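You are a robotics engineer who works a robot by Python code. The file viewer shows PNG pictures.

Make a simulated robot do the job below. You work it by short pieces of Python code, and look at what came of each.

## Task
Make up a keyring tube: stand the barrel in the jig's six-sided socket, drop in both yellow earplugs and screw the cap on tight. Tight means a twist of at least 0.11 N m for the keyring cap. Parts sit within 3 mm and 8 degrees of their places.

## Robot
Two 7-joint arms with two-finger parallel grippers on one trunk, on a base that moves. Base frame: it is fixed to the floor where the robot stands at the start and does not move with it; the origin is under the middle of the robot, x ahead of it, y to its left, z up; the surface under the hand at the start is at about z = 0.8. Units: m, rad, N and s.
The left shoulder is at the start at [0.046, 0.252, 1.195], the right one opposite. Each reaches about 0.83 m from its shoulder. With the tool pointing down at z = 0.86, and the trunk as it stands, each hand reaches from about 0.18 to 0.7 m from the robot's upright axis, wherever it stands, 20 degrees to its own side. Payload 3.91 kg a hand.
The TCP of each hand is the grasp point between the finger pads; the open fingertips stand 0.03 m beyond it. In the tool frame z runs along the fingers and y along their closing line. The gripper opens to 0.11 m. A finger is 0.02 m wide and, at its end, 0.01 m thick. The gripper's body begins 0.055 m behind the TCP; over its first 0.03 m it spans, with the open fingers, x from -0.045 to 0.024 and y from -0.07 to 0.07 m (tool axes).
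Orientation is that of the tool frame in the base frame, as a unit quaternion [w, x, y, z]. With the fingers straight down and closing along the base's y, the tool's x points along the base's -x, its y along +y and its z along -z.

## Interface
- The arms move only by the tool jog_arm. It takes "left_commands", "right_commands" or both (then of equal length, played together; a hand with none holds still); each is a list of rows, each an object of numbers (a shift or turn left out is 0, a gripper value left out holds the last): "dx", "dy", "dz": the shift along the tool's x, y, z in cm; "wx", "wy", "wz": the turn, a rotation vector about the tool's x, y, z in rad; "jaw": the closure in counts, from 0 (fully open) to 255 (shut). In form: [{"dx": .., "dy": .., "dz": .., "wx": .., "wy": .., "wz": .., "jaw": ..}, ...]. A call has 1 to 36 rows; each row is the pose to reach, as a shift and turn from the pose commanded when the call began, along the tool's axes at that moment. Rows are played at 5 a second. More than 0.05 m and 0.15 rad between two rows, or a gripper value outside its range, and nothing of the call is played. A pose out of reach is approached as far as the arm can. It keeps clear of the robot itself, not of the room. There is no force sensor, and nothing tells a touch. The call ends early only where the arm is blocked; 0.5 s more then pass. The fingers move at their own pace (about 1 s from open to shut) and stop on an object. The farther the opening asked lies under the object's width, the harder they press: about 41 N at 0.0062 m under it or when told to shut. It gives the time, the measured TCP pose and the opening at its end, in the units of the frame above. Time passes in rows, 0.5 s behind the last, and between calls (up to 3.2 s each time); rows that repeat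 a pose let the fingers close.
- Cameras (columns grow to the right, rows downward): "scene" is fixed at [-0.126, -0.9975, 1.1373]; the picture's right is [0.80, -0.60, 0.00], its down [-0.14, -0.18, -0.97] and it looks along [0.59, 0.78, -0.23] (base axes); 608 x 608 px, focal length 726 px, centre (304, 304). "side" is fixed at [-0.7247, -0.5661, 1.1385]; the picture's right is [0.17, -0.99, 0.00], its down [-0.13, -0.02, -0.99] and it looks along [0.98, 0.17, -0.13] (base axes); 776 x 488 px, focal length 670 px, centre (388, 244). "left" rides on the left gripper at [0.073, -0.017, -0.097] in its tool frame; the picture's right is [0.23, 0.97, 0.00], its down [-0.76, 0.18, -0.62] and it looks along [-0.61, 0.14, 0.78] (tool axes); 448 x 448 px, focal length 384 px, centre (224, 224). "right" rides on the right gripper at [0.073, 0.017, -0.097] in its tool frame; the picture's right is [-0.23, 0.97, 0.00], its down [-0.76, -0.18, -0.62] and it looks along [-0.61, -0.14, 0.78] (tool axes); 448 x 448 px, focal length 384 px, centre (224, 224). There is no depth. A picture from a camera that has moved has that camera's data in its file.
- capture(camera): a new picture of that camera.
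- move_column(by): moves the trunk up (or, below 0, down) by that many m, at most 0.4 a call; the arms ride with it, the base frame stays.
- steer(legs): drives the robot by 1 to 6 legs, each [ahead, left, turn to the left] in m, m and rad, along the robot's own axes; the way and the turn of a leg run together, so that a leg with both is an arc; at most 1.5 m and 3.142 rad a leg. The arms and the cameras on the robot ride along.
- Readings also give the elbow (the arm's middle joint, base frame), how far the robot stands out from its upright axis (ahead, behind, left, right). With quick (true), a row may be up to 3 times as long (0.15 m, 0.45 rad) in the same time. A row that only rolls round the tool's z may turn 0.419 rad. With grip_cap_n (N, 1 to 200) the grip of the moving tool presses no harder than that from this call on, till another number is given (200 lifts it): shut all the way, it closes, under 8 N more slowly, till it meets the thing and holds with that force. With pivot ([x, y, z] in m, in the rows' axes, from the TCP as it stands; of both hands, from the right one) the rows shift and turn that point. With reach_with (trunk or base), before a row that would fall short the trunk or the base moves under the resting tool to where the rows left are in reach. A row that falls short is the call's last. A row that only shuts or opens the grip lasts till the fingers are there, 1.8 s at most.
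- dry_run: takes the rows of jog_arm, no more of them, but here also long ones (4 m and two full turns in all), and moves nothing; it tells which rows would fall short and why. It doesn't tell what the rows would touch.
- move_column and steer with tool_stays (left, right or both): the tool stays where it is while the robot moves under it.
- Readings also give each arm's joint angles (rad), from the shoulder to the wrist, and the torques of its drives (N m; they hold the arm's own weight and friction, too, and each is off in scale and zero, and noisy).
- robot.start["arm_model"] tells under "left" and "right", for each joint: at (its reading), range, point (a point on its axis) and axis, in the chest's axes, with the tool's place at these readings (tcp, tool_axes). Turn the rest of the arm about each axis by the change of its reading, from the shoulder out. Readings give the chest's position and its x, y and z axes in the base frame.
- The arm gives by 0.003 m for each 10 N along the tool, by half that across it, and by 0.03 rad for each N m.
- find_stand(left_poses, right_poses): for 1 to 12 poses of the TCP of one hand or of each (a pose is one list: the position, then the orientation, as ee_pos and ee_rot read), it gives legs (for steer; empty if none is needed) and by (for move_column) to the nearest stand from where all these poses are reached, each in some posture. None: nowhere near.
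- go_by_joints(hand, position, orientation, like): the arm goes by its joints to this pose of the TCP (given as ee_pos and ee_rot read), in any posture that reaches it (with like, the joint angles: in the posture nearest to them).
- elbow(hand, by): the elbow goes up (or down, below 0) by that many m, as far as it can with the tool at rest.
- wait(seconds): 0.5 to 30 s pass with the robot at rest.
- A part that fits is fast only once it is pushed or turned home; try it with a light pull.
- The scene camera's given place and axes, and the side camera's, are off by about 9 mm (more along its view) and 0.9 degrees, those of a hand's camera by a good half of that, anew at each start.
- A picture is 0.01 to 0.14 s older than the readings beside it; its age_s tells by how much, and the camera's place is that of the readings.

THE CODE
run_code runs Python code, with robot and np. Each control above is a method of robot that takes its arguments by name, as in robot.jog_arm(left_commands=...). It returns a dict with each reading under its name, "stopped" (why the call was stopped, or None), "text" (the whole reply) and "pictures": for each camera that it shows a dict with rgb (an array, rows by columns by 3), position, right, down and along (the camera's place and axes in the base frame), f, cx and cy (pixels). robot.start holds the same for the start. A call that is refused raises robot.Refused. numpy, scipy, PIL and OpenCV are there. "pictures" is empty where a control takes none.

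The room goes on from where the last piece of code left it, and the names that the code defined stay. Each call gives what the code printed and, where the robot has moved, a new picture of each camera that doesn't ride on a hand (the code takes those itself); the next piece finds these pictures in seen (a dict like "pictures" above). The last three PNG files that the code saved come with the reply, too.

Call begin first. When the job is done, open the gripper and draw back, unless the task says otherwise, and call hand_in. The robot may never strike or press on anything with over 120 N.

Request:
begin()

```text
The code runs in /workdir/runs/start0.
clock: 0.0
left_ee_pos: [0.4326, -0.0201, 1.1496]
left_ee_rot: [0.0, 0.0, 1.0, 0.0]
left_opening: 0.1102
left_joint angles: [2.316, 0.169, -1.609, 1.58, -1.185, 1.597, -1.733]
left_joint torques: [10.94, 4.72, 7.72, -3.84, -0.12, 0.01, 0.11]
left_elbow: [0.3572, 0.2826, 1.3207]
right_ee_pos: [0.3832, -0.3185, 1.0527]
right_ee_rot: [0.0, 0.0, 1.0, 0.0]
right_opening: 0.1101
right_joint angles: [-0.157, 2.227, 0.426, 2.19, 1.962, -1.117, 0.834]
right_joint torques: [9.99, 7.77, 5.96, -2.93, -0.08, -0.02, -0.21]
right_elbow: [0.1731, -0.5077, 1.369]
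trunk travel left (down, up): [-0.452, 0.062]
robot x, y, heading: [0.0008, -0.0013, 0.0]
stands out: [0.477, 0.28, 0.335, 0.589]
chest position: [0.0277, -0.0004, 1.2008]
chest axes: [[0.938, 0.0, -0.3466], [0.0, 1.0, 0.0], [0.3466, 0.0, 0.938]]
at 0 s; pictures: scene, side
```

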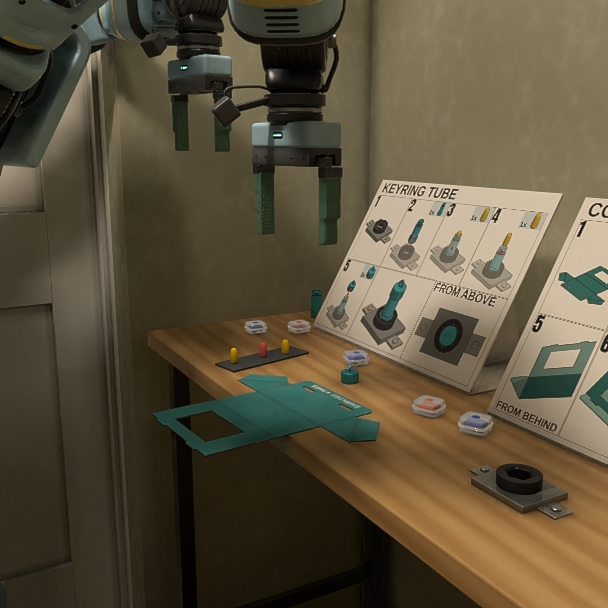

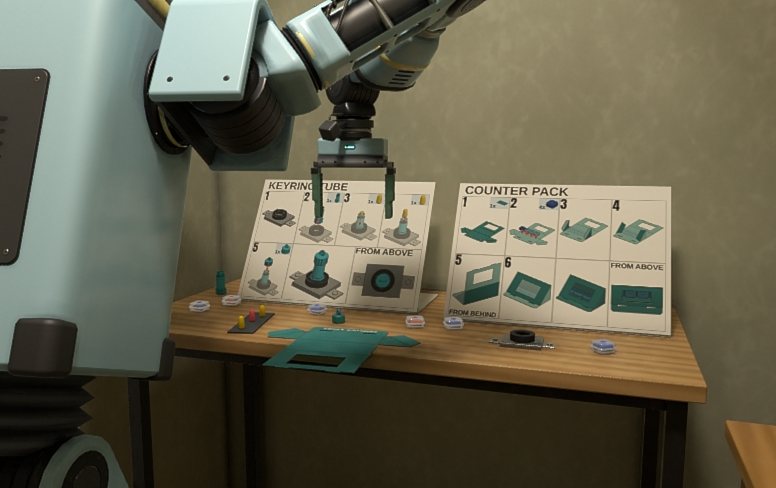

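```python
import numpy as np, cv2
from PIL import Image
print(robot.start.keys())
print(robot.start['arm_model'])
def save(name, rgb, crop=None, scale=1):
    im = rgb
    if crop: im = im[crop[1]:crop[3], crop[0]:crop[2]]
    if scale!=1: im = cv2.resize(im, None, fx=scale, fy=scale, interpolation=cv2.INTER_CUBIC)
    Image.fromarray(im).save(name)
L = robot.capture(camera='left'); R = robot.capture(camera='right')
print(L['text'])
pl = L['pictures']['left']; pr = R['pictures']['right']
print({k:v for k,v in pl.items() if k!='rgb'})
save('l.png', pl['rgb'], scale=2); save('r.png', pr['rgb'], scale=2)
ps = robot.start['pictures']['scene']
save('s.png', ps['rgb'], (280,160,580,420), 4)
```

```text
dict_keys(['stopped', 'text', 'clock', 'left_ee_pos', 'left_ee_rot', 'left_opening', 'left_joint angles', 'left_joint torques', 'left_elbow', 'right_ee_pos', 'right_ee_rot', 'right_opening', 'right_joint angles', 'right_joint torques', 'right_elbow', 'trunk travel left (down, up)', 'robot x, y, heading', 'stands out', 'chest position', 'chest axes', 'pictures', 'arm_model'])
{'left': {'at': [2.31623, 0.16895, -1.60902, 1.57917, -1.18455, 1.59628, -1.73329], 'range': [[-1.15192, 2.96706], [-0.40143, 2.56563], [-2.56563, 2.56563], [0.03491, 2.51327], [-2.86234, 2.86234], [-2.00713, 2.00713], [-3.00197, 3.00197]], 'point': [[0.02, 0.182, 0.0], [0.02, 0.252, 0.0], [0.0923, 0.2688, 0.0668], [0.2655, 0.2784, 0.2251], [0.3014, 0.1862, 0.2531], [0.3313, -0.0199, 0.2699], [0.3503, -0.0199, 0.2183]], 'axis': [[0.0, -1.0, 0.0], [-0.6783, 0.0, 0.7347], [-0.7243, -0.1681, -0.6687], [0.6731, 0.0376, -0.7386], [-0.1432, 0.9864, -0.0803], [0.9257, 0.1622, 0.3419], [-0.3465, 0.0001, 0.9381]], 'slides': [False, False, False, False, False, False, False], 'tcp': [0.3971, -0.0199, 0.0916], 'tool_axes':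 [[-0.9381, -0.0003, -0.3465], [-0.0003, 1.0, -0.0002], [0.3465, -0.0001, -0.9381]]}, 'right': {'at': [-0.15621, 2.22791, 0.42638, 2.19021, 1.96123, -1.11631, 0.83409], 'range': [[-1.15192, 2.96706], [-0.40143, 2.56563], [-2.56563, 2.56563], [0.03491, 2.51327], [-2.86234, 2.86234], [-2.00713, 2.00713], [-3.00197, 3.00197]], 'point': [[0.02, -0.182, 0.0], [0.02, -0.252, 0.0], [0.0295, -0.3311, 0.0602], [0.0801, -0.5079, 0.2063], [0.1697, -0.4575, 0.2043], [0.3198, -0.3185, 0.162], [0.3388, -0.3185, 0.1104]], 'axis': [[0.0, -1.0, 0.0], [-0.9878, 0.0, 0.1556], [0.095, -0.7918, 0.6034], [-0.2964, 0.5561, 0.7765], [0.7186, 0.6653, -0.2022], [0.6945, -0.6722, 0.2564], [0.3466, 0.0003, -0.938]], 'slides': [False, False, False, False, False, False, False], 'tcp': [0.3856, -0.3184, -0.0162], 'tool_axes': [[-0.938, 0.0005, -0.3466], [0.0004, 1.0, 0.0005], [0.3466, 0.0003, -0.938]]}}
taken
{'position': array([ 0.3574, -0.037 ,  1.2459]), 'right': array([-0.2255,  0.9743,  0.0018]), 'down': array([0.7614, 0.1751, 0.6241]), 'along': array([ 0.6077,  0.1421, -0.7814]), 'f': 383.9, 'cx': 224.0, 'cy': 224.0, 'age_s': 0.017}
at 0 s; pictures: l.png, r.png, s.png
```

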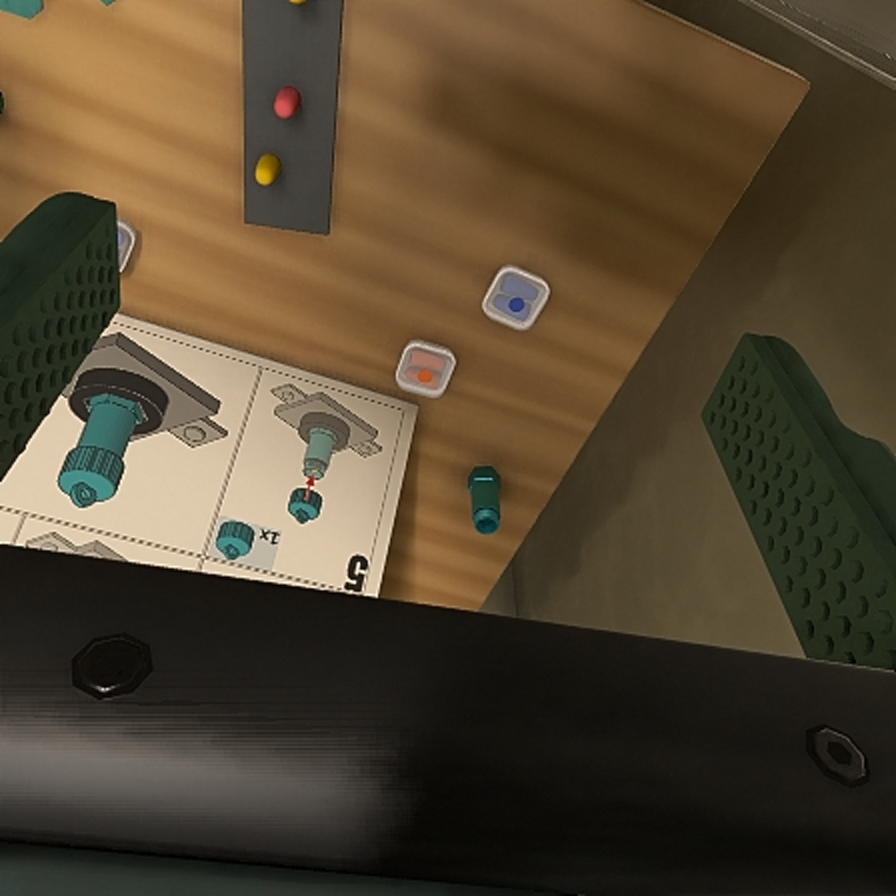

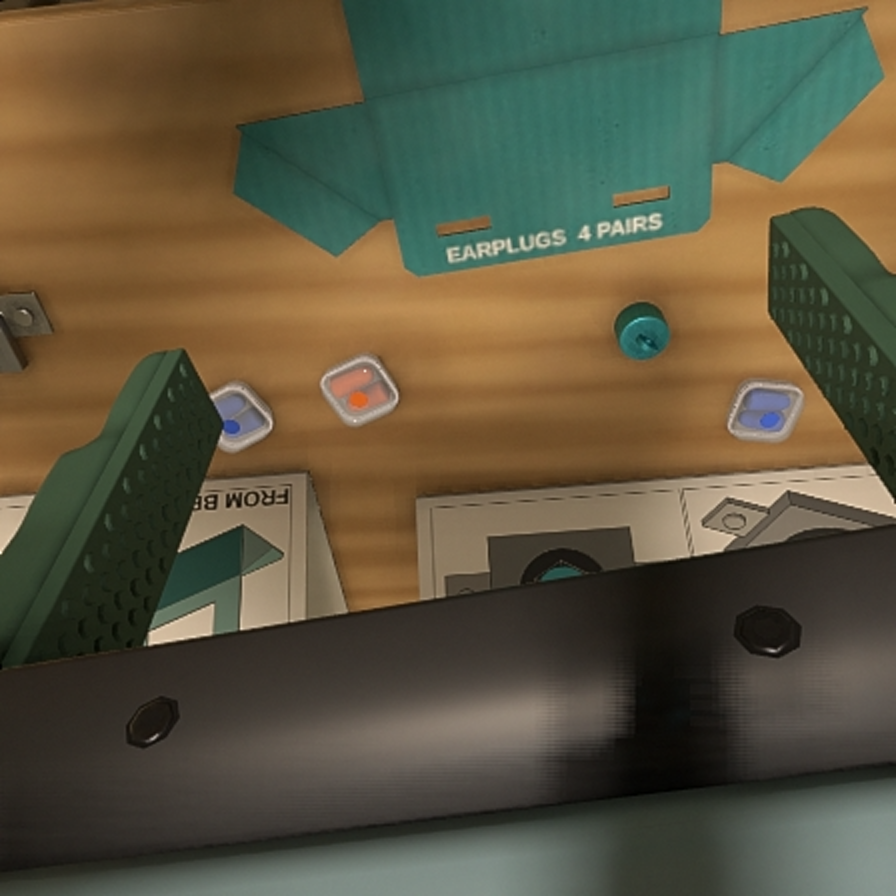

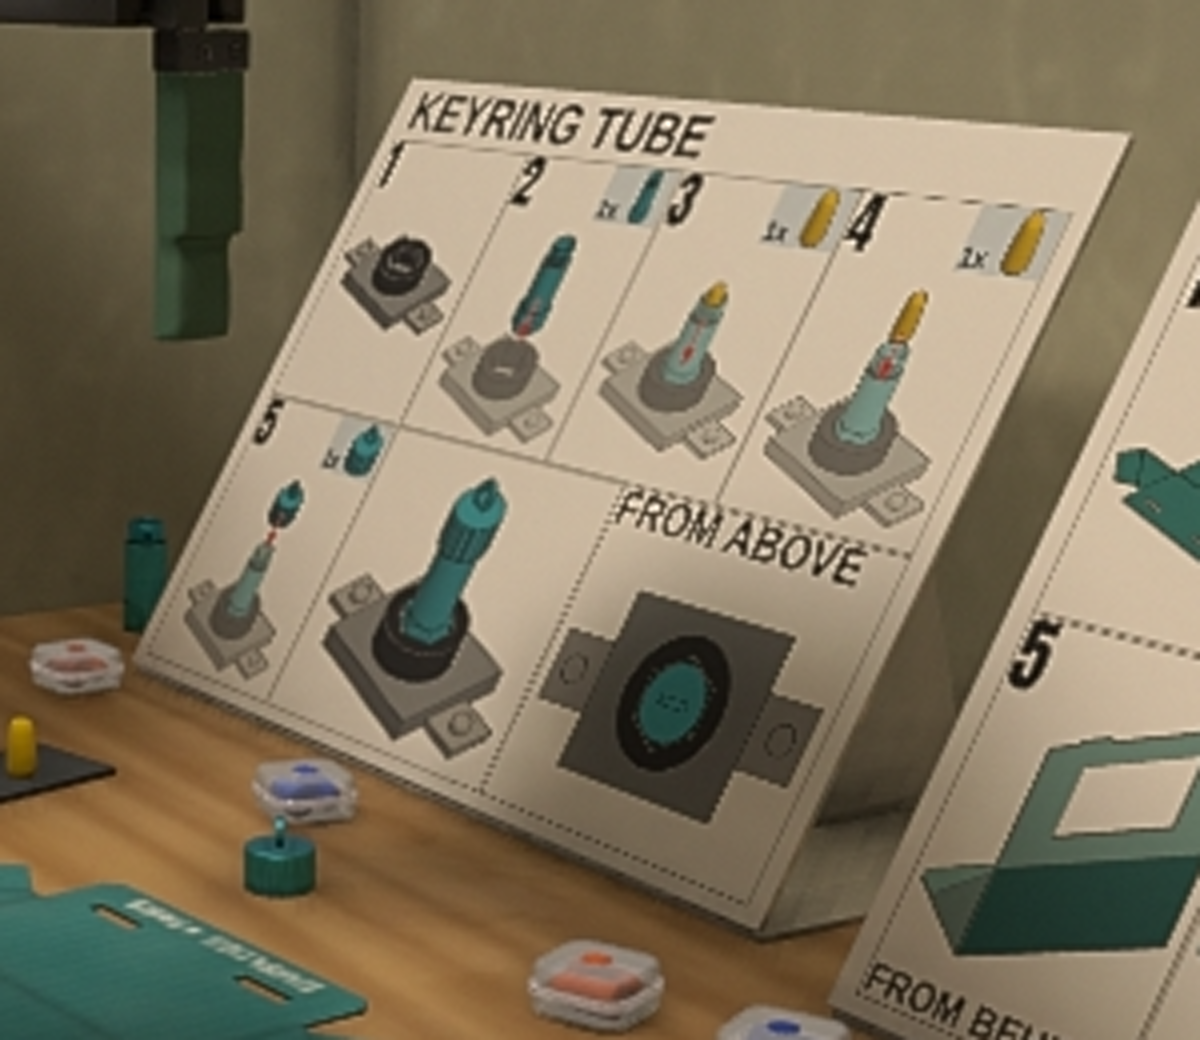

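```python
from scipy.spatial.transform import Rotation as Rot
def ray(p,u,v):
    d = np.array(p['along'])+ (u-p['cx'])/p['f']*np.array(p['right']) + (v-p['cy'])/p['f']*np.array(p['down'])
    return np.array(p['position']), d/np.linalg.norm(d)
def onz(p,u,v,z=0.8):
    o,d = ray(p,u,v); return o + d*(z-o[2])/d[2]
def proj(p,X):
    d = np.array(X)-np.array(p['position'])
    z = d@np.array(p['along'])
    return np.array([p['cx']+p['f']*(d@np.array(p['right']))/z, p['cy']+p['f']*(d@np.array(p['down']))/z])
def tri(obs):
    A=np.zeros((3,3)); b=np.zeros(3)
    for p,u,v in obs:
        o,d=ray(p,u,v); M=np.eye(3)-np.outer(d,d); A+=M; b+=M@o
    X=np.linalg.solve(A,b)
    return X,[np.round(proj(p,X)-[u,v],1) for p,u,v in obs]
np.set_printoptions(precision=4,suppress=True)
pd = robot.start['pictures']['side']
print('barrel base', onz(pl,484/2,480/2), 'top', tri([(pl,487/2,521/2),(ps,316.5,290),(pd,220,272)]))
print('plug1', onz(pl,268/2,165/2), tri([(pl,267/2,176/2),(ps,285.5,340),(pd,262,307)]))
print('red', onz(pl,287/2,95/2))
print('plug2', onz(ps,234,361), tri([(ps,234,349),(pd,241.5,316)]))
print('cap', onz(pr,641/2,325/2), tri([(pr,644/2,338/2),(ps,350,372),(pd,339,315)]))
print('jig', tri([(ps,519,474),(pd,522,334)]))
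print('board corners', onz(pl,417/2,405/2), onz(pr,417/2,495/2), onz(pr,308/2,475/2))
print('board top', tri([(ps,383,180),(pd,265,180)]), tri([(ps,562,193),(pd,436,182)]))
print('board2 top', tri([(ps,586,198),(pd,460,183)]))
print('table corner', onz(pl,808/2,84/2), onz(pd,706,388), onz(ps,149,333))
save('a.png', pd['rgb'], (170,240,470,390), 4)
save('b.png', pd['rgb'], (430,270,660,390), 5)
save('c.png', ps['rgb'], (440,430,600,540), 7)
```

```text
barrel base [0.7287 0.0782 0.8   ] top (array([0.7189, 0.0773, 0.8546]), [array([ 1.1, -0.3]), array([-0.2, -5.5]), array([1.5, 4.3])])
plug1 [ 0.5248 -0.1035  0.8   ] (array([ 0.5197, -0.098 ,  0.827 ]), [array([ 1.5, -0.6]), array([ 0.1, -5.1]), array([1.6, 3.6])])
red [ 0.4846 -0.0965  0.8   ]
plug2 [ 0.4276 -0.0914  0.8   ] (array([ 0.4284, -0.0908,  0.8286]), [array([-0.2, -6.2]), array([1.1, 4.9])])
cap [ 0.524  -0.2491  0.8   ] (array([ 0.522 , -0.252 ,  0.8155]), [array([-1.6,  0. ]), array([ 0.3, -6.2]), array([0.1, 4.2])])
jig (array([ 0.4348, -0.6038,  0.8202]), [array([-0.6, -6.3]), array([1.3, 3.3])])
board corners [0.671  0.0138 0.8   ] [ 0.612  -0.3919  0.8   ] [ 0.5814 -0.4515  0.8   ]
board top (array([ 0.8137, -0.0002,  1.0637]), [array([-0.1, -5.8]), array([0.4, 4.4])]) (array([ 0.7526, -0.4172,  1.0668]), [array([ 0.2, -6.2]), array([0.3, 3.8])])
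board2 top (array([ 0.7227, -0.472 ,  1.0659]), [array([ 0.2, -6.9]), array([0.3, 4.1])])
table corner [0.4158 0.1767 0.8   ] [ 0.2779 -0.8609  0.8   ] [0.3944 0.1336 0.8   ]
at 0 s; pictures: a.png, b.png, c.png
```

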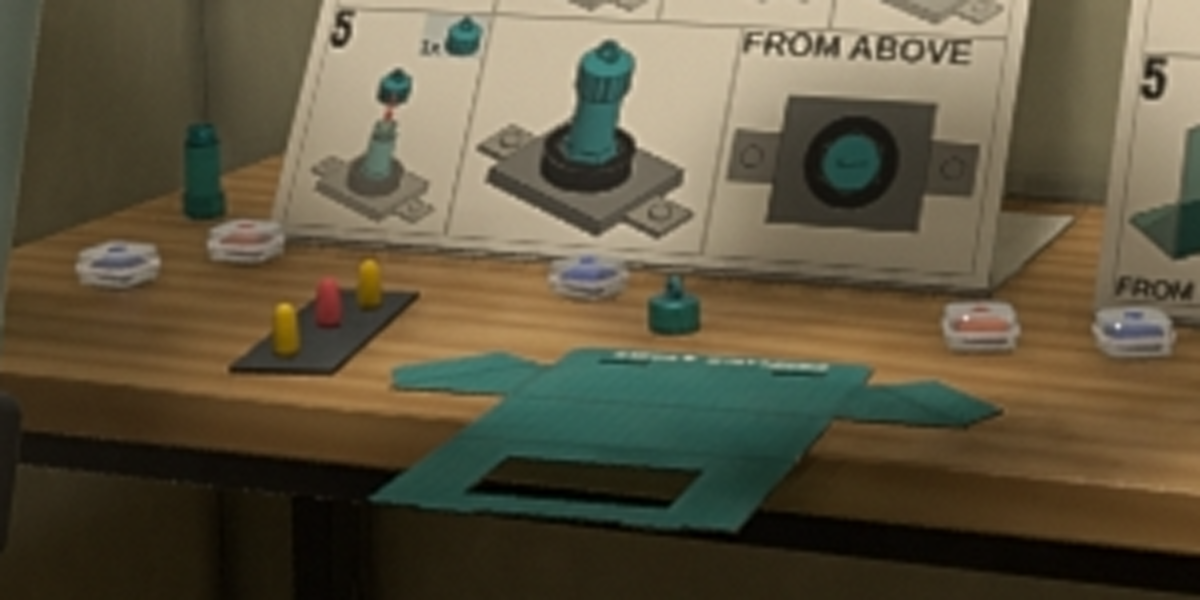

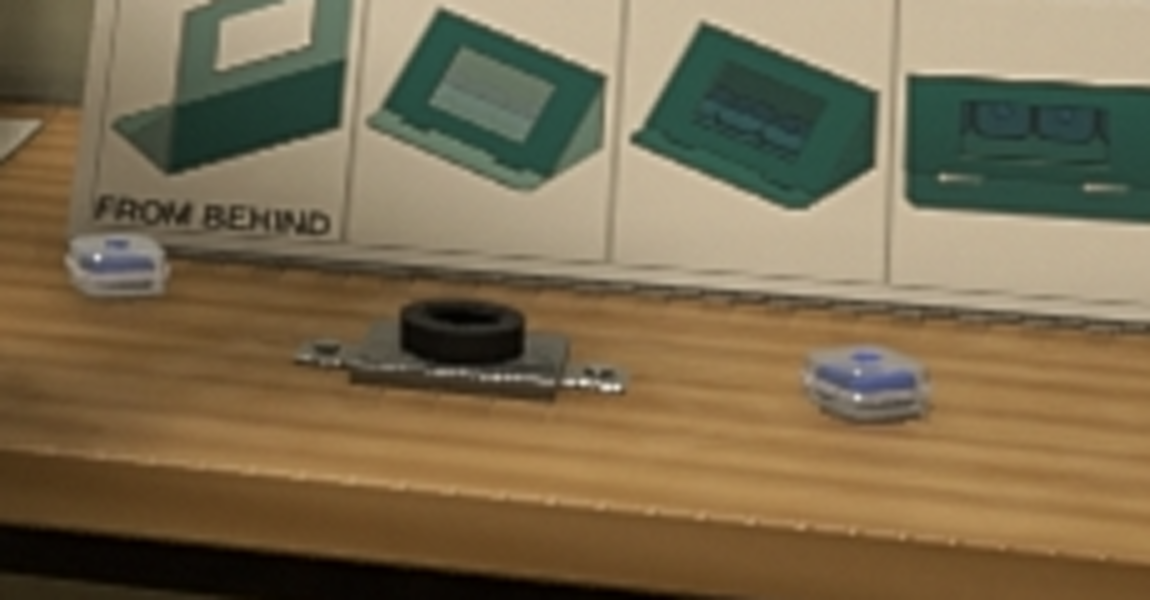

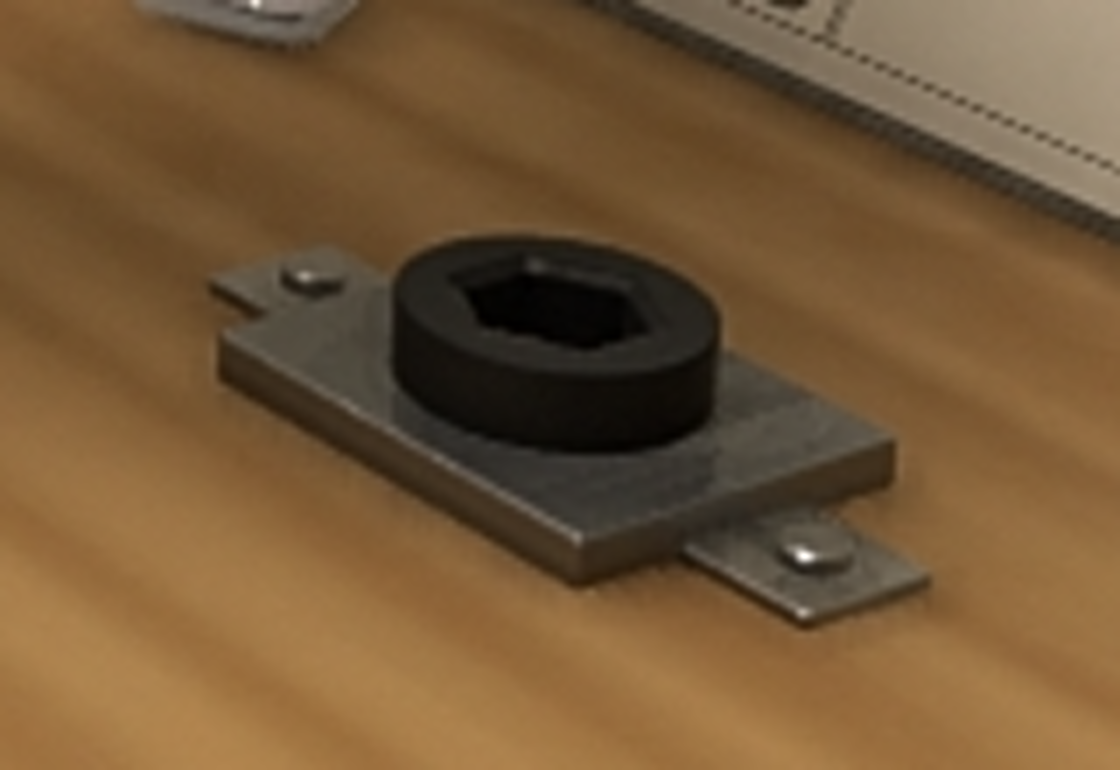

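```python
R0 = np.diag([-1.,1,-1])
def Rz(a): return Rot.from_euler('z',a,degrees=True).as_matrix()
def Ry(a): return Rot.from_euler('y',a,degrees=True).as_matrix()
def Rx(a): return Rot.from_euler('x',a,degrees=True).as_matrix()
def ori(yaw,pitch=0): return Rz(yaw)@Ry(-pitch)@R0   # pitch>0: fingers lean forward
def q2R(q): return Rot.from_quat([q[1],q[2],q[3],q[0]]).as_matrix()
def R2q(R):
    q=Rot.from_matrix(R).as_quat(); return [float(q[3]),float(q[0]),float(q[1]),float(q[2])]
S = dict(robot.start)
def upd(r):
    global S
    for k,v in r.items():
        if k!='pictures': S[k]=v
    return r
def pose(h): return np.array(S[h+'_ee_pos']), q2R(S[h+'_ee_rot'])
def P(p,R): return [float(x) for x in p]+R2q(R)
print(L.keys())
for yaw in (0,45,80,-45,-90):
  for h in ('left','right'):
    try:
        r=robot.find_stand(**{h+'_poses':[P([0.725,0.077,0.86],ori(yaw)),P([0.725,0.077,0.95],ori(yaw))]})
        print(h,yaw,r['text'])
    except Exception as e: print(h,yaw,e)
r=robot.find_stand(right_poses=[P([0.435,-0.604,0.88],ori(y)) for y in (0,-60,60)]+[P([0.43,-0.09,0.85],ori(0)),P([0.52,-0.1,0.85],ori(0)),P([0.52,-0.25,0.84],ori(0))])
print(r)
print(onz(pl,800/2,50/2,0), onz(pl,890/2,90/2,0), onz(pl,690/2,0,0), onz(pl,480/2,610/2))
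```

```text
dict_keys(['stopped', 'text', 'taken', 'pictures'])
left 0 legs: [[0.15, -0.075, 0.0]]
by: -0.1
right 0 legs: [[0.15, 0.075, 0.0], [0.0, 0.0, 0.262]]
by: -0.1
left 45 legs: [[0.15, -0.075, 0.0]]
by: -0.1
right 45 legs: [[0.15, 0.075, 0.0], [0.0, 0.0, 0.262]]
by: -0.1
left 80 legs: [[0.15, -0.075, 0.0]]
by: -0.1
right 80 legs: [[0.15, 0.075, 0.0], [0.0, 0.0, 0.262]]
by: -0.1
left -45 legs: [[0.15, -0.075, 0.0]]
by: -0.1
right -45 legs: [[0.15, 0.075, 0.0], [0.0, 0.0, 0.262]]
by: -0.1
left -90 legs: [[0.15, -0.075, 0.0]]
by: -0.1
right -90 legs: [[0.15, 0.075, 0.0], [0.0, 0.0, 0.262]]
by: -0.1
{'stopped': None, 'text': 'legs: [[0.075, 0.0, 0.0]]\nby: 0.0', 'legs': [[0.075, 0.0, 0.0]], 'by': 0.0, 'pictures': {}}
[0.4811 0.525  0.    ] [0.5003 0.6856 0.    ] [0.4579 0.3406 0.    ] [0.8783 0.1138 0.8   ]
at 0 s; pictures: scene, side
```

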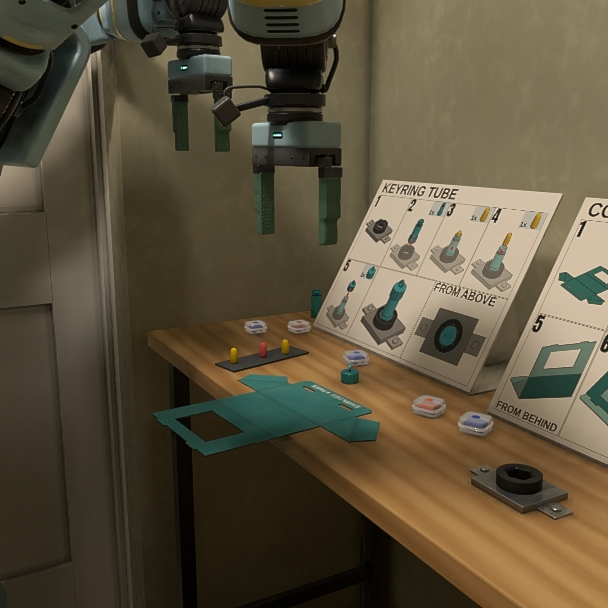

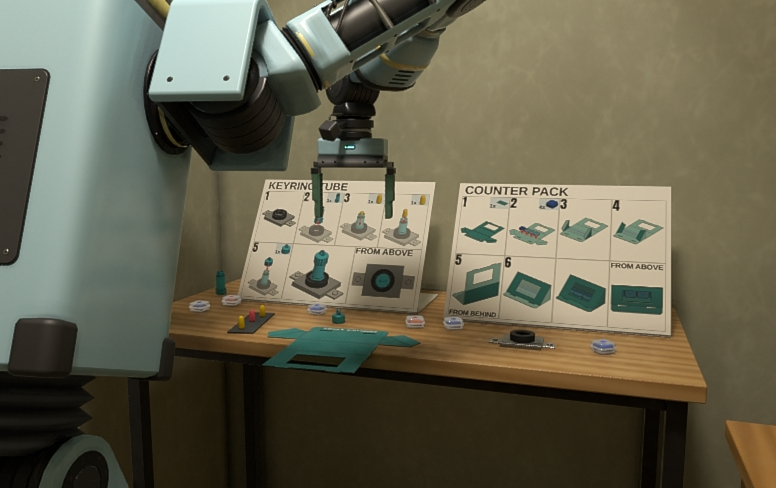

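```python
def rows_to(h,p,R,step=0.03,astep=0.12,jaw=None,frm=None,hold=0):
    p0,Rc = frm if frm is not None else pose(h)
    d = Rc.T@(np.array(p)-p0); w = Rot.from_matrix(Rc.T@R).as_rotvec()
    n = int(max(1,np.ceil(np.linalg.norm(d)/step),np.ceil(np.linalg.norm(w)/astep)))
    rows=[]
    for i in range(1,n+1):
        t=i/n
        r=dict(dx=float(d[0]*t*100),dy=float(d[1]*t*100),dz=float(d[2]*t*100),wx=float(w[0]*t),wy=float(w[1]*t),wz=float(w[2]*t))
        if jaw is not None: r['jaw']=jaw
        rows.append(r)
    return rows+[rows[-1]]*hold
def yawof(R): 
    return np.degrees(np.arctan2(-R[1,0],-R[0,0]))
def status(h):
    p,R=pose(h)
    print(h,'t',S['clock'],'p',p,'yaw %.1f'%yawof(R),'z-axis',R[:,2],'open',S[h+'_opening'],'q',np.round(S[h+'_joint angles'],2),'elb',S[h+'_elbow'])
def go(h,p,R=None,step=0.03,astep=0.12,jaw=None,check=True,v=True,hold=0,**kw):
    if R is None: R=pose(h)[1]
    rows=rows_to(h,p,R,step,astep,jaw,hold=hold)
    assert len(rows)<=36,len(rows)
    r=upd(robot.jog_arm(**{h+'_commands':rows},**kw))
    if r['stopped']: print('STOPPED',r['stopped'])
    if v: status(h)
    return r
def dry(h,p,R,**kw):
    r=robot.dry_run(**{h+'_commands':rows_to(h,p,R,**kw)}); print(r['text']); return r
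shots=[]
def shot(h,tag=''):
    r=robot.capture(camera=h); p=dict(r['pictures'][h])
    if h in('left','right'): p['tp'],p['tR']=pose(h)
    p['h']=h; p['tag']=tag; shots.append(p); return p
dry('right',[0.42,-0.58,0.97],ori(0))
dry('right',[0.435,-0.604,0.87],ori(0))
p=shot('right','cal')
print(p['tR'].T@(p['position']-p['tp']), p['tR'].T@np.array([p['right'],p['down'],p['along']]).T)
r=go('right',[0.42,-0.45,0.99],ori(0)); print(r['text'])
p=shot('right','cal'); save('a.png',p['rgb'],scale=2)
r=go('right',[0.42,-0.58,0.95],ori(0))
p=shot('right','cal'); save('b.png',p['rgb'],scale=2)
```

```text
every row is in reach
every row is in reach
[ 0.0744  0.0174 -0.098 ] [[-0.2284 -0.7618 -0.6061]
 [ 0.9735 -0.1786 -0.1424]
 [ 0.0002 -0.6227  0.7825]]
right t 1.7 p [ 0.4216 -0.4507  0.9892] yaw -0.0 z-axis [ 0.     0.002 -1.   ] open 0.1101 q [-0.24  2.03  0.28  1.89  1.84 -1.12  0.45] elb [0.1585, -0.5488, 1.3056]
clock: 1.7
left_ee_pos: [0.4326, -0.0202, 1.1497]
left_ee_rot: [0.0, 0.0, 1.0, 0.0]
left_opening: 0.1102
left_joint angles: [2.316, 0.169, -1.609, 1.58, -1.185, 1.597, -1.733]
left_joint torques: [11.08, 3.74, 7.33, -4.49, -0.06, 0.02, 0.14]
left_elbow: [0.3533, 0.2799, 1.3226]
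right_ee_pos: [0.4216, -0.4507, 0.9892]
right_ee_rot: [0.0, 0.0, 1.0, 0.001]
right_opening: 0.1101
right_joint angles: [-0.244, 2.03, 0.276, 1.888, 1.845, -1.117, 0.454]
right_joint torques: [9.96, 11.41, 7.27, -1.84, -0.18, 0.0, -0.15]
right_elbow: [0.1585, -0.5488, 1.3056]
right joints allow a turn about the tool's z of: [2.967, -3.491]
trunk travel left (down, up): [-0.452, 0.062]
robot x, y, heading: [0.0008, -0.0013, 0.0]
stands out: [0.477, 0.28, 0.335, 0.624]
chest position: [0.0278, -0.0005, 1.2008]
chest axes: [[0.938, 0.0, -0.3466], [0.0, 1.0, 0.0001], [0.3466, -0.0001, 0.938]]
right t 3.2 p [ 0.4179 -0.5786  0.9495] yaw -0.0 z-axis [ 0.     0.004 -1.   ] open 0.1101 q [-0.3   1.88  0.23  1.56  1.85 -1.14  0.06] elb [0.1344, -0.5647, 1.2607]
at 3 s; pictures: scene, side, a.png, b.png
```

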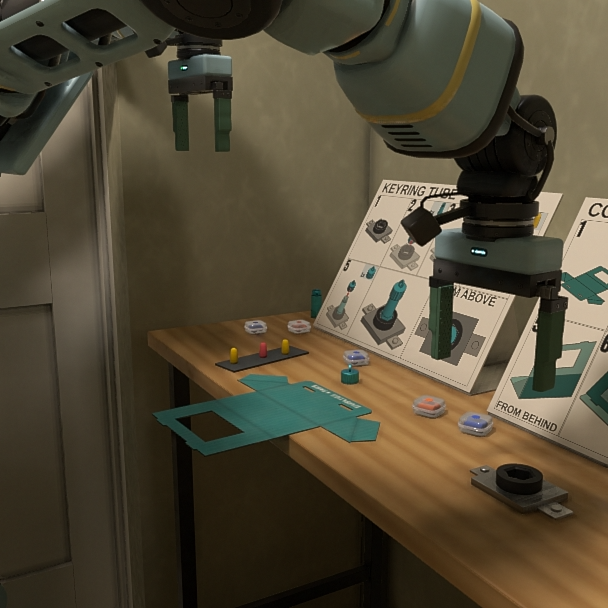

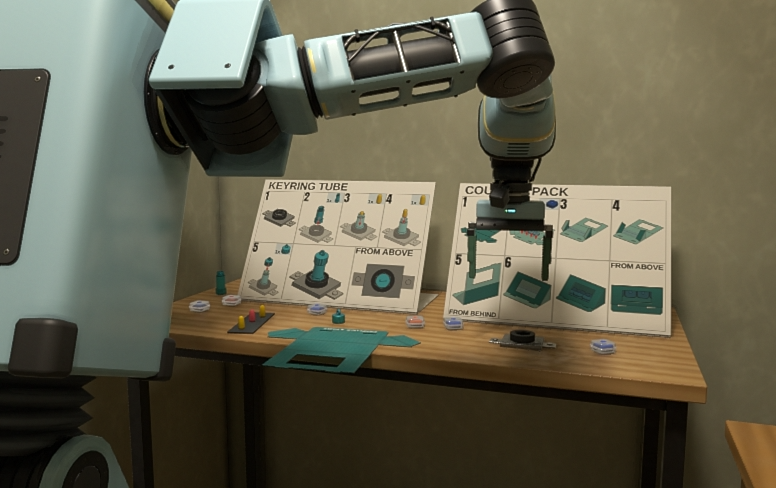

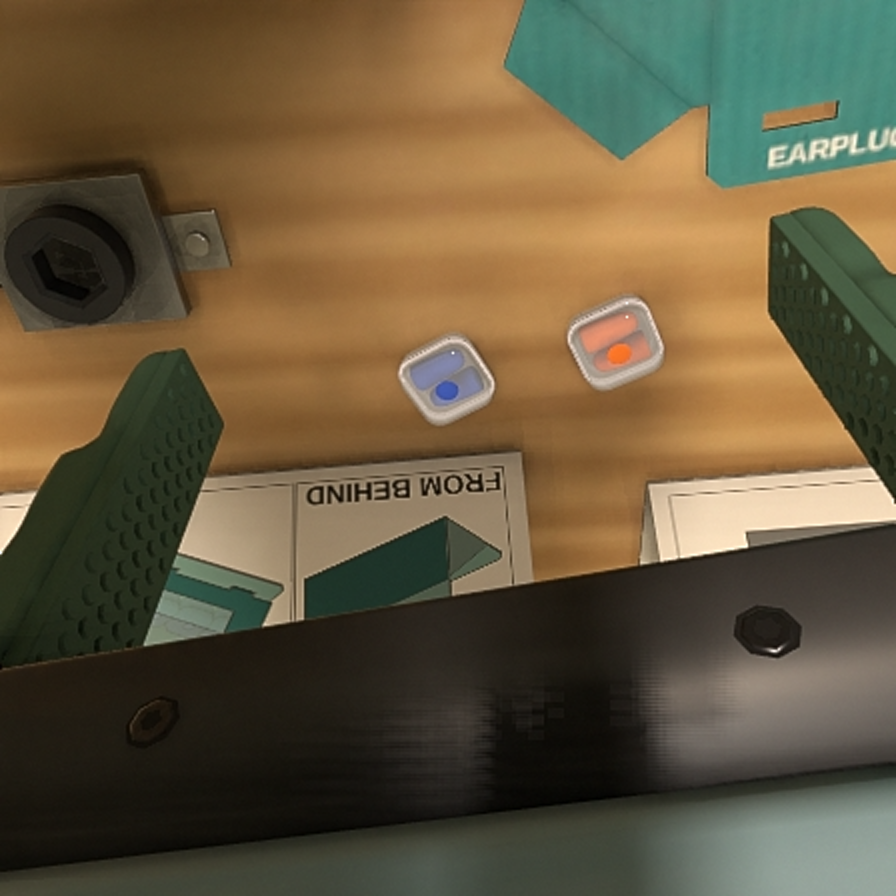

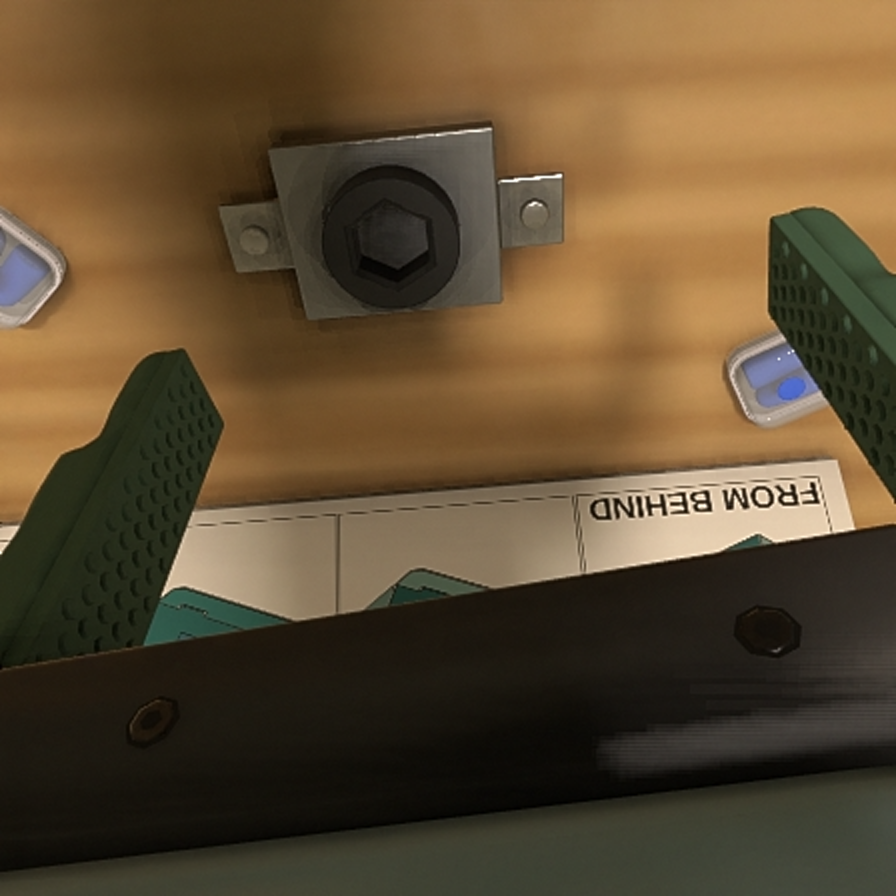

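```python
def mount(p): return p['tR'].T@(p['position']-p['tp'])
for p in shots: print(mount(p), p['position'], p['along'])
print(pr['position'])
for i in range(3):
    r=upd(robot.wait(seconds=0.5)); p=shot('right','rest'); print(S['right_ee_pos'],S['right_ee_rot'],p['position'],mount(p))
ims=[]
for pos,yaw,pit in [([0.435,-0.60,0.93],40,0),([0.435,-0.60,0.92],85,0),([0.435,-0.60,0.89],0,0),([0.435,-0.60,0.92],-45,0),([0.435,-0.60,0.92],-90,0)]:
    go('right',pos,ori(yaw,pit),hold=2); p=shot('right','cal'); print(mount(p)); ims.append(p['rgb'])
save('a.png',np.vstack([np.hstack(ims[:3]),np.hstack(ims[3:]+[ims[0]*0])]))
```

```text
[ 0.0744  0.0174 -0.098 ] [ 0.3088 -0.3011  1.1507] [ 0.6061 -0.1424 -0.7825]
[ 0.0743  0.0178 -0.0974] [ 0.3473 -0.4331  1.0866] [ 0.6066 -0.1391 -0.7827]
[ 0.0743  0.0165 -0.0977] [ 0.3436 -0.5625  1.0473] [ 0.6071 -0.1389 -0.7824]
[ 0.3088 -0.3011  1.1507]
[0.4179, -0.5782, 0.9496] [0.001, 0.001, 1.0, 0.0] [ 0.3434 -0.5612  1.047 ] [ 0.0743  0.0169 -0.0975]
[0.418, -0.5781, 0.9497] [0.001, 0.001, 1.0, 0.0] [ 0.3435 -0.5611  1.0472] [ 0.0743  0.0169 -0.0976]
[0.418, -0.5781, 0.9497] [0.001, 0.001, 1.0, 0.0] [ 0.3435 -0.5611  1.0472] [ 0.0743  0.0169 -0.0976]
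right t 6.3 p [ 0.4356 -0.6007  0.9304] yaw 40.2 z-axis [-0.0033  0.0031 -1.    ] open 0.1101 q [-0.52  1.92  0.37  1.4   1.92 -1.1  -0.74] elb [0.1594, -0.5584, 1.2495]
[ 0.0737  0.0172 -0.0991]
right t 8.3 p [ 0.4358 -0.6011  0.9211] yaw 85.1 z-axis [ 0.0041 -0.0044 -1.    ] open 0.1101 q [-0.58  1.9   0.44  1.4   1.87 -1.09 -1.51] elb [0.1575, -0.5599, 1.2453]
[ 0.0738  0.0186 -0.0987]
right t 11.3 p [ 0.4342 -0.5996  0.8902] yaw -0.5 z-axis [-0.002  0.    -1.   ] open 0.1101 q [-0.64  1.98  0.33  1.37  2.   -0.96 -0.07] elb [0.1798, -0.5548, 1.2484]
[ 0.0728  0.0158 -0.0987]
right t 13.2 p [ 0.435  -0.6012  0.9211] yaw -44.6 z-axis [ 0.0011 -0.0026 -1.    ] open 0.1101 q [-0.5   2.02  0.19  1.4   2.06 -0.96  0.69] elb [0.1769, -0.5495, 1.2741]
[ 0.0746  0.0167 -0.097 ]
right t 15.1 p [ 0.4349 -0.5978  0.9196] yaw -90.5 z-axis [-0.0014  0.0014 -1.    ] open 0.1101 q [-0.44  2.11  0.04  1.41  2.21 -0.9   1.43] elb [0.1918, -0.5374, 1.2904]
[ 0.072   0.0158 -0.0982]
at 15 s; pictures: scene, side, a.png
```

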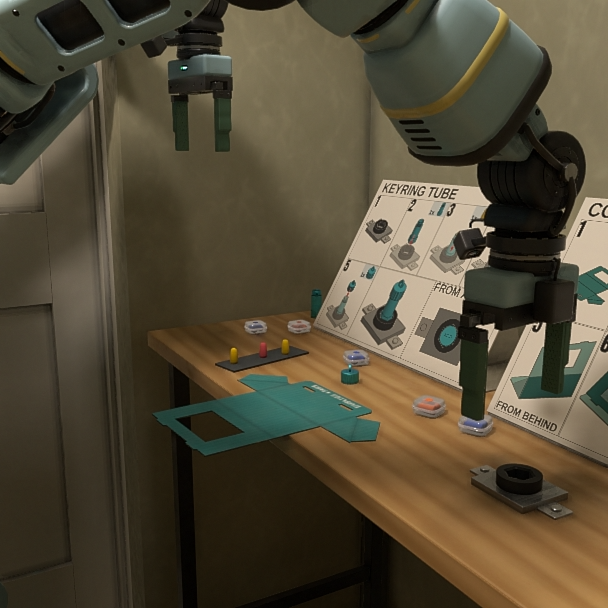

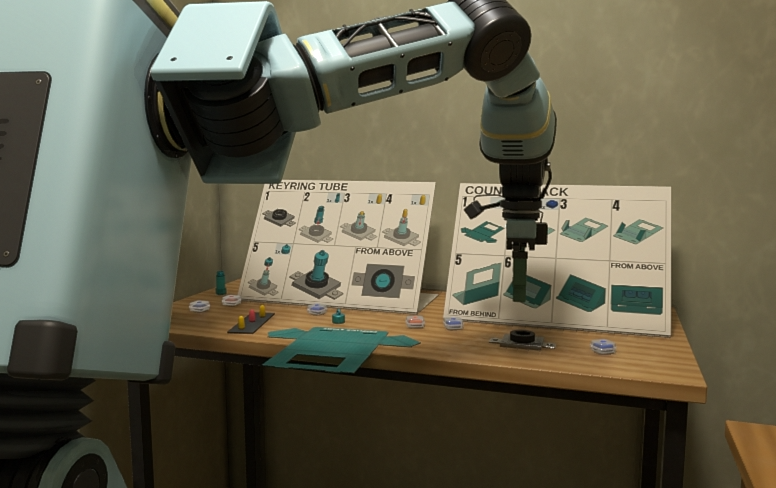

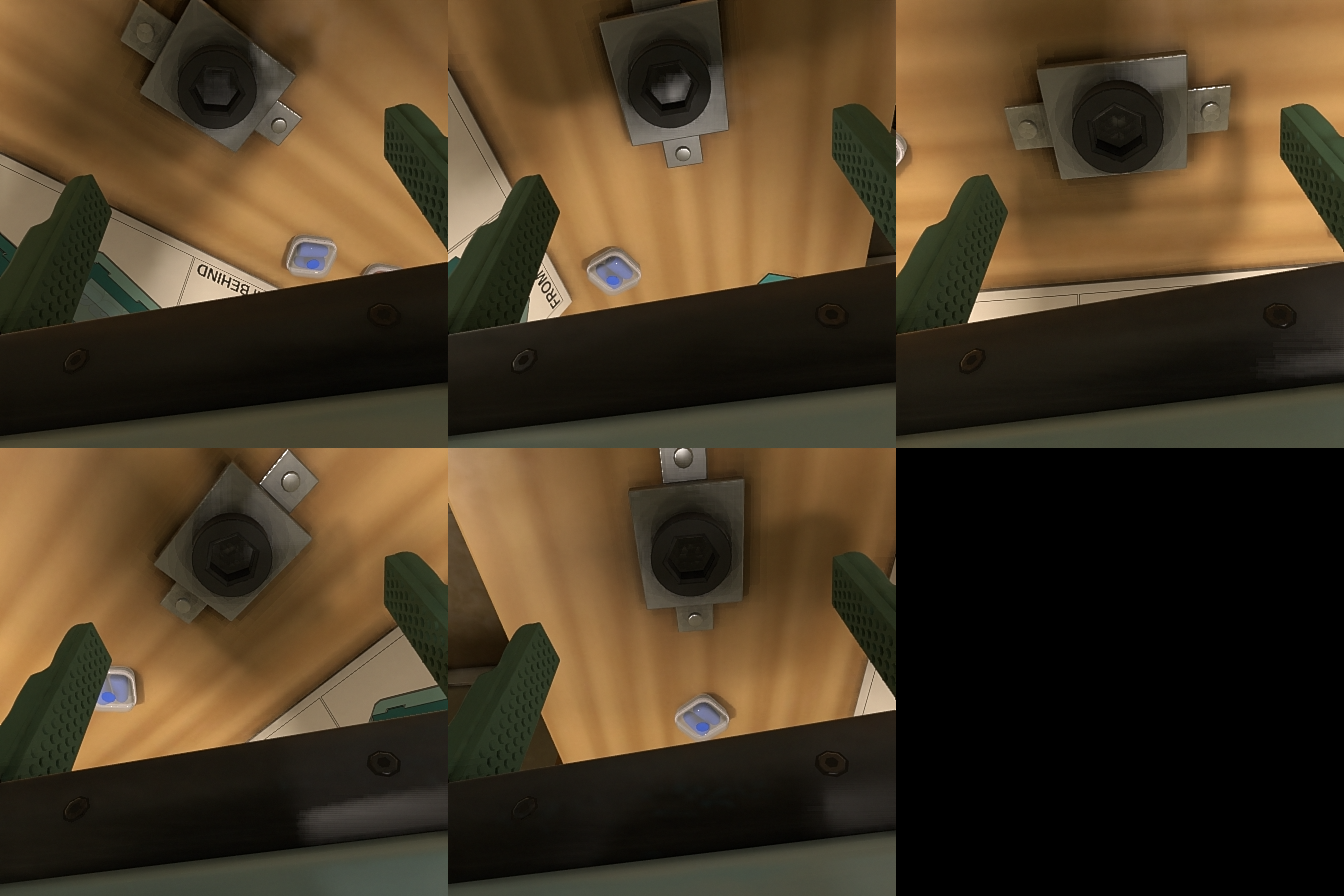

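```python
def gam(im,g=0.6): return (255*(im/255.)**g).astype(np.uint8)
def crop_at(p,c,half=100,scale=4,g=0.6,grid=True,marks=None,lines=None):
    u0=int(round(c[0]))-half; v0=int(round(c[1]))-half
    M=np.array([[scale,0,-u0*scale+(scale-1)/2],[0,scale,-v0*scale+(scale-1)/2]],float)
    im=cv2.warpAffine(gam(p['rgb'],g),M,(2*half*scale,2*half*scale),flags=cv2.INTER_CUBIC)
    f=lambda m:(int(round(((m[0]-u0)*scale-0.5)*16)),int(round(((m[1]-v0)*scale-0.5)*16)))
    if marks is not None:
        for m in marks: cv2.circle(im,f(m),24,(255,0,0),-1,cv2.LINE_AA,4)
    if lines is not None:
        for ln in lines:
            for a,b in zip(ln[:-1],ln[1:]): cv2.line(im,f(a),f(b),(255,255,0),1,cv2.LINE_AA,4)
    if grid: cv2.putText(im,'%d,%d x%d'%(u0,v0,scale),(4,16),cv2.FONT_HERSHEY_SIMPLEX,0.5,(255,255,255),1)
    return im
cal=[p for p in shots if p['tag']=='cal'][1:]
cal[1]=[p for p in shots if p['tag']=='rest'][-1]
J0=np.array([0.435,-0.604,0.81])
for p in cal: print(proj(p,J0))
save('a.png',crop_at(cal[4],(220,120),120,5))
save('b.png',crop_at(cal[1],(196,112),100,5))
```

```text
[ 31.1587 126.5797]
[191.2866 113.9418]
[218.653   85.2482]
[221.7788  90.1971]
[217.5651 117.9071]
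[221.6827 100.4053]
[229.5515 102.0274]
at 15 s; pictures: a.png, b.png
```

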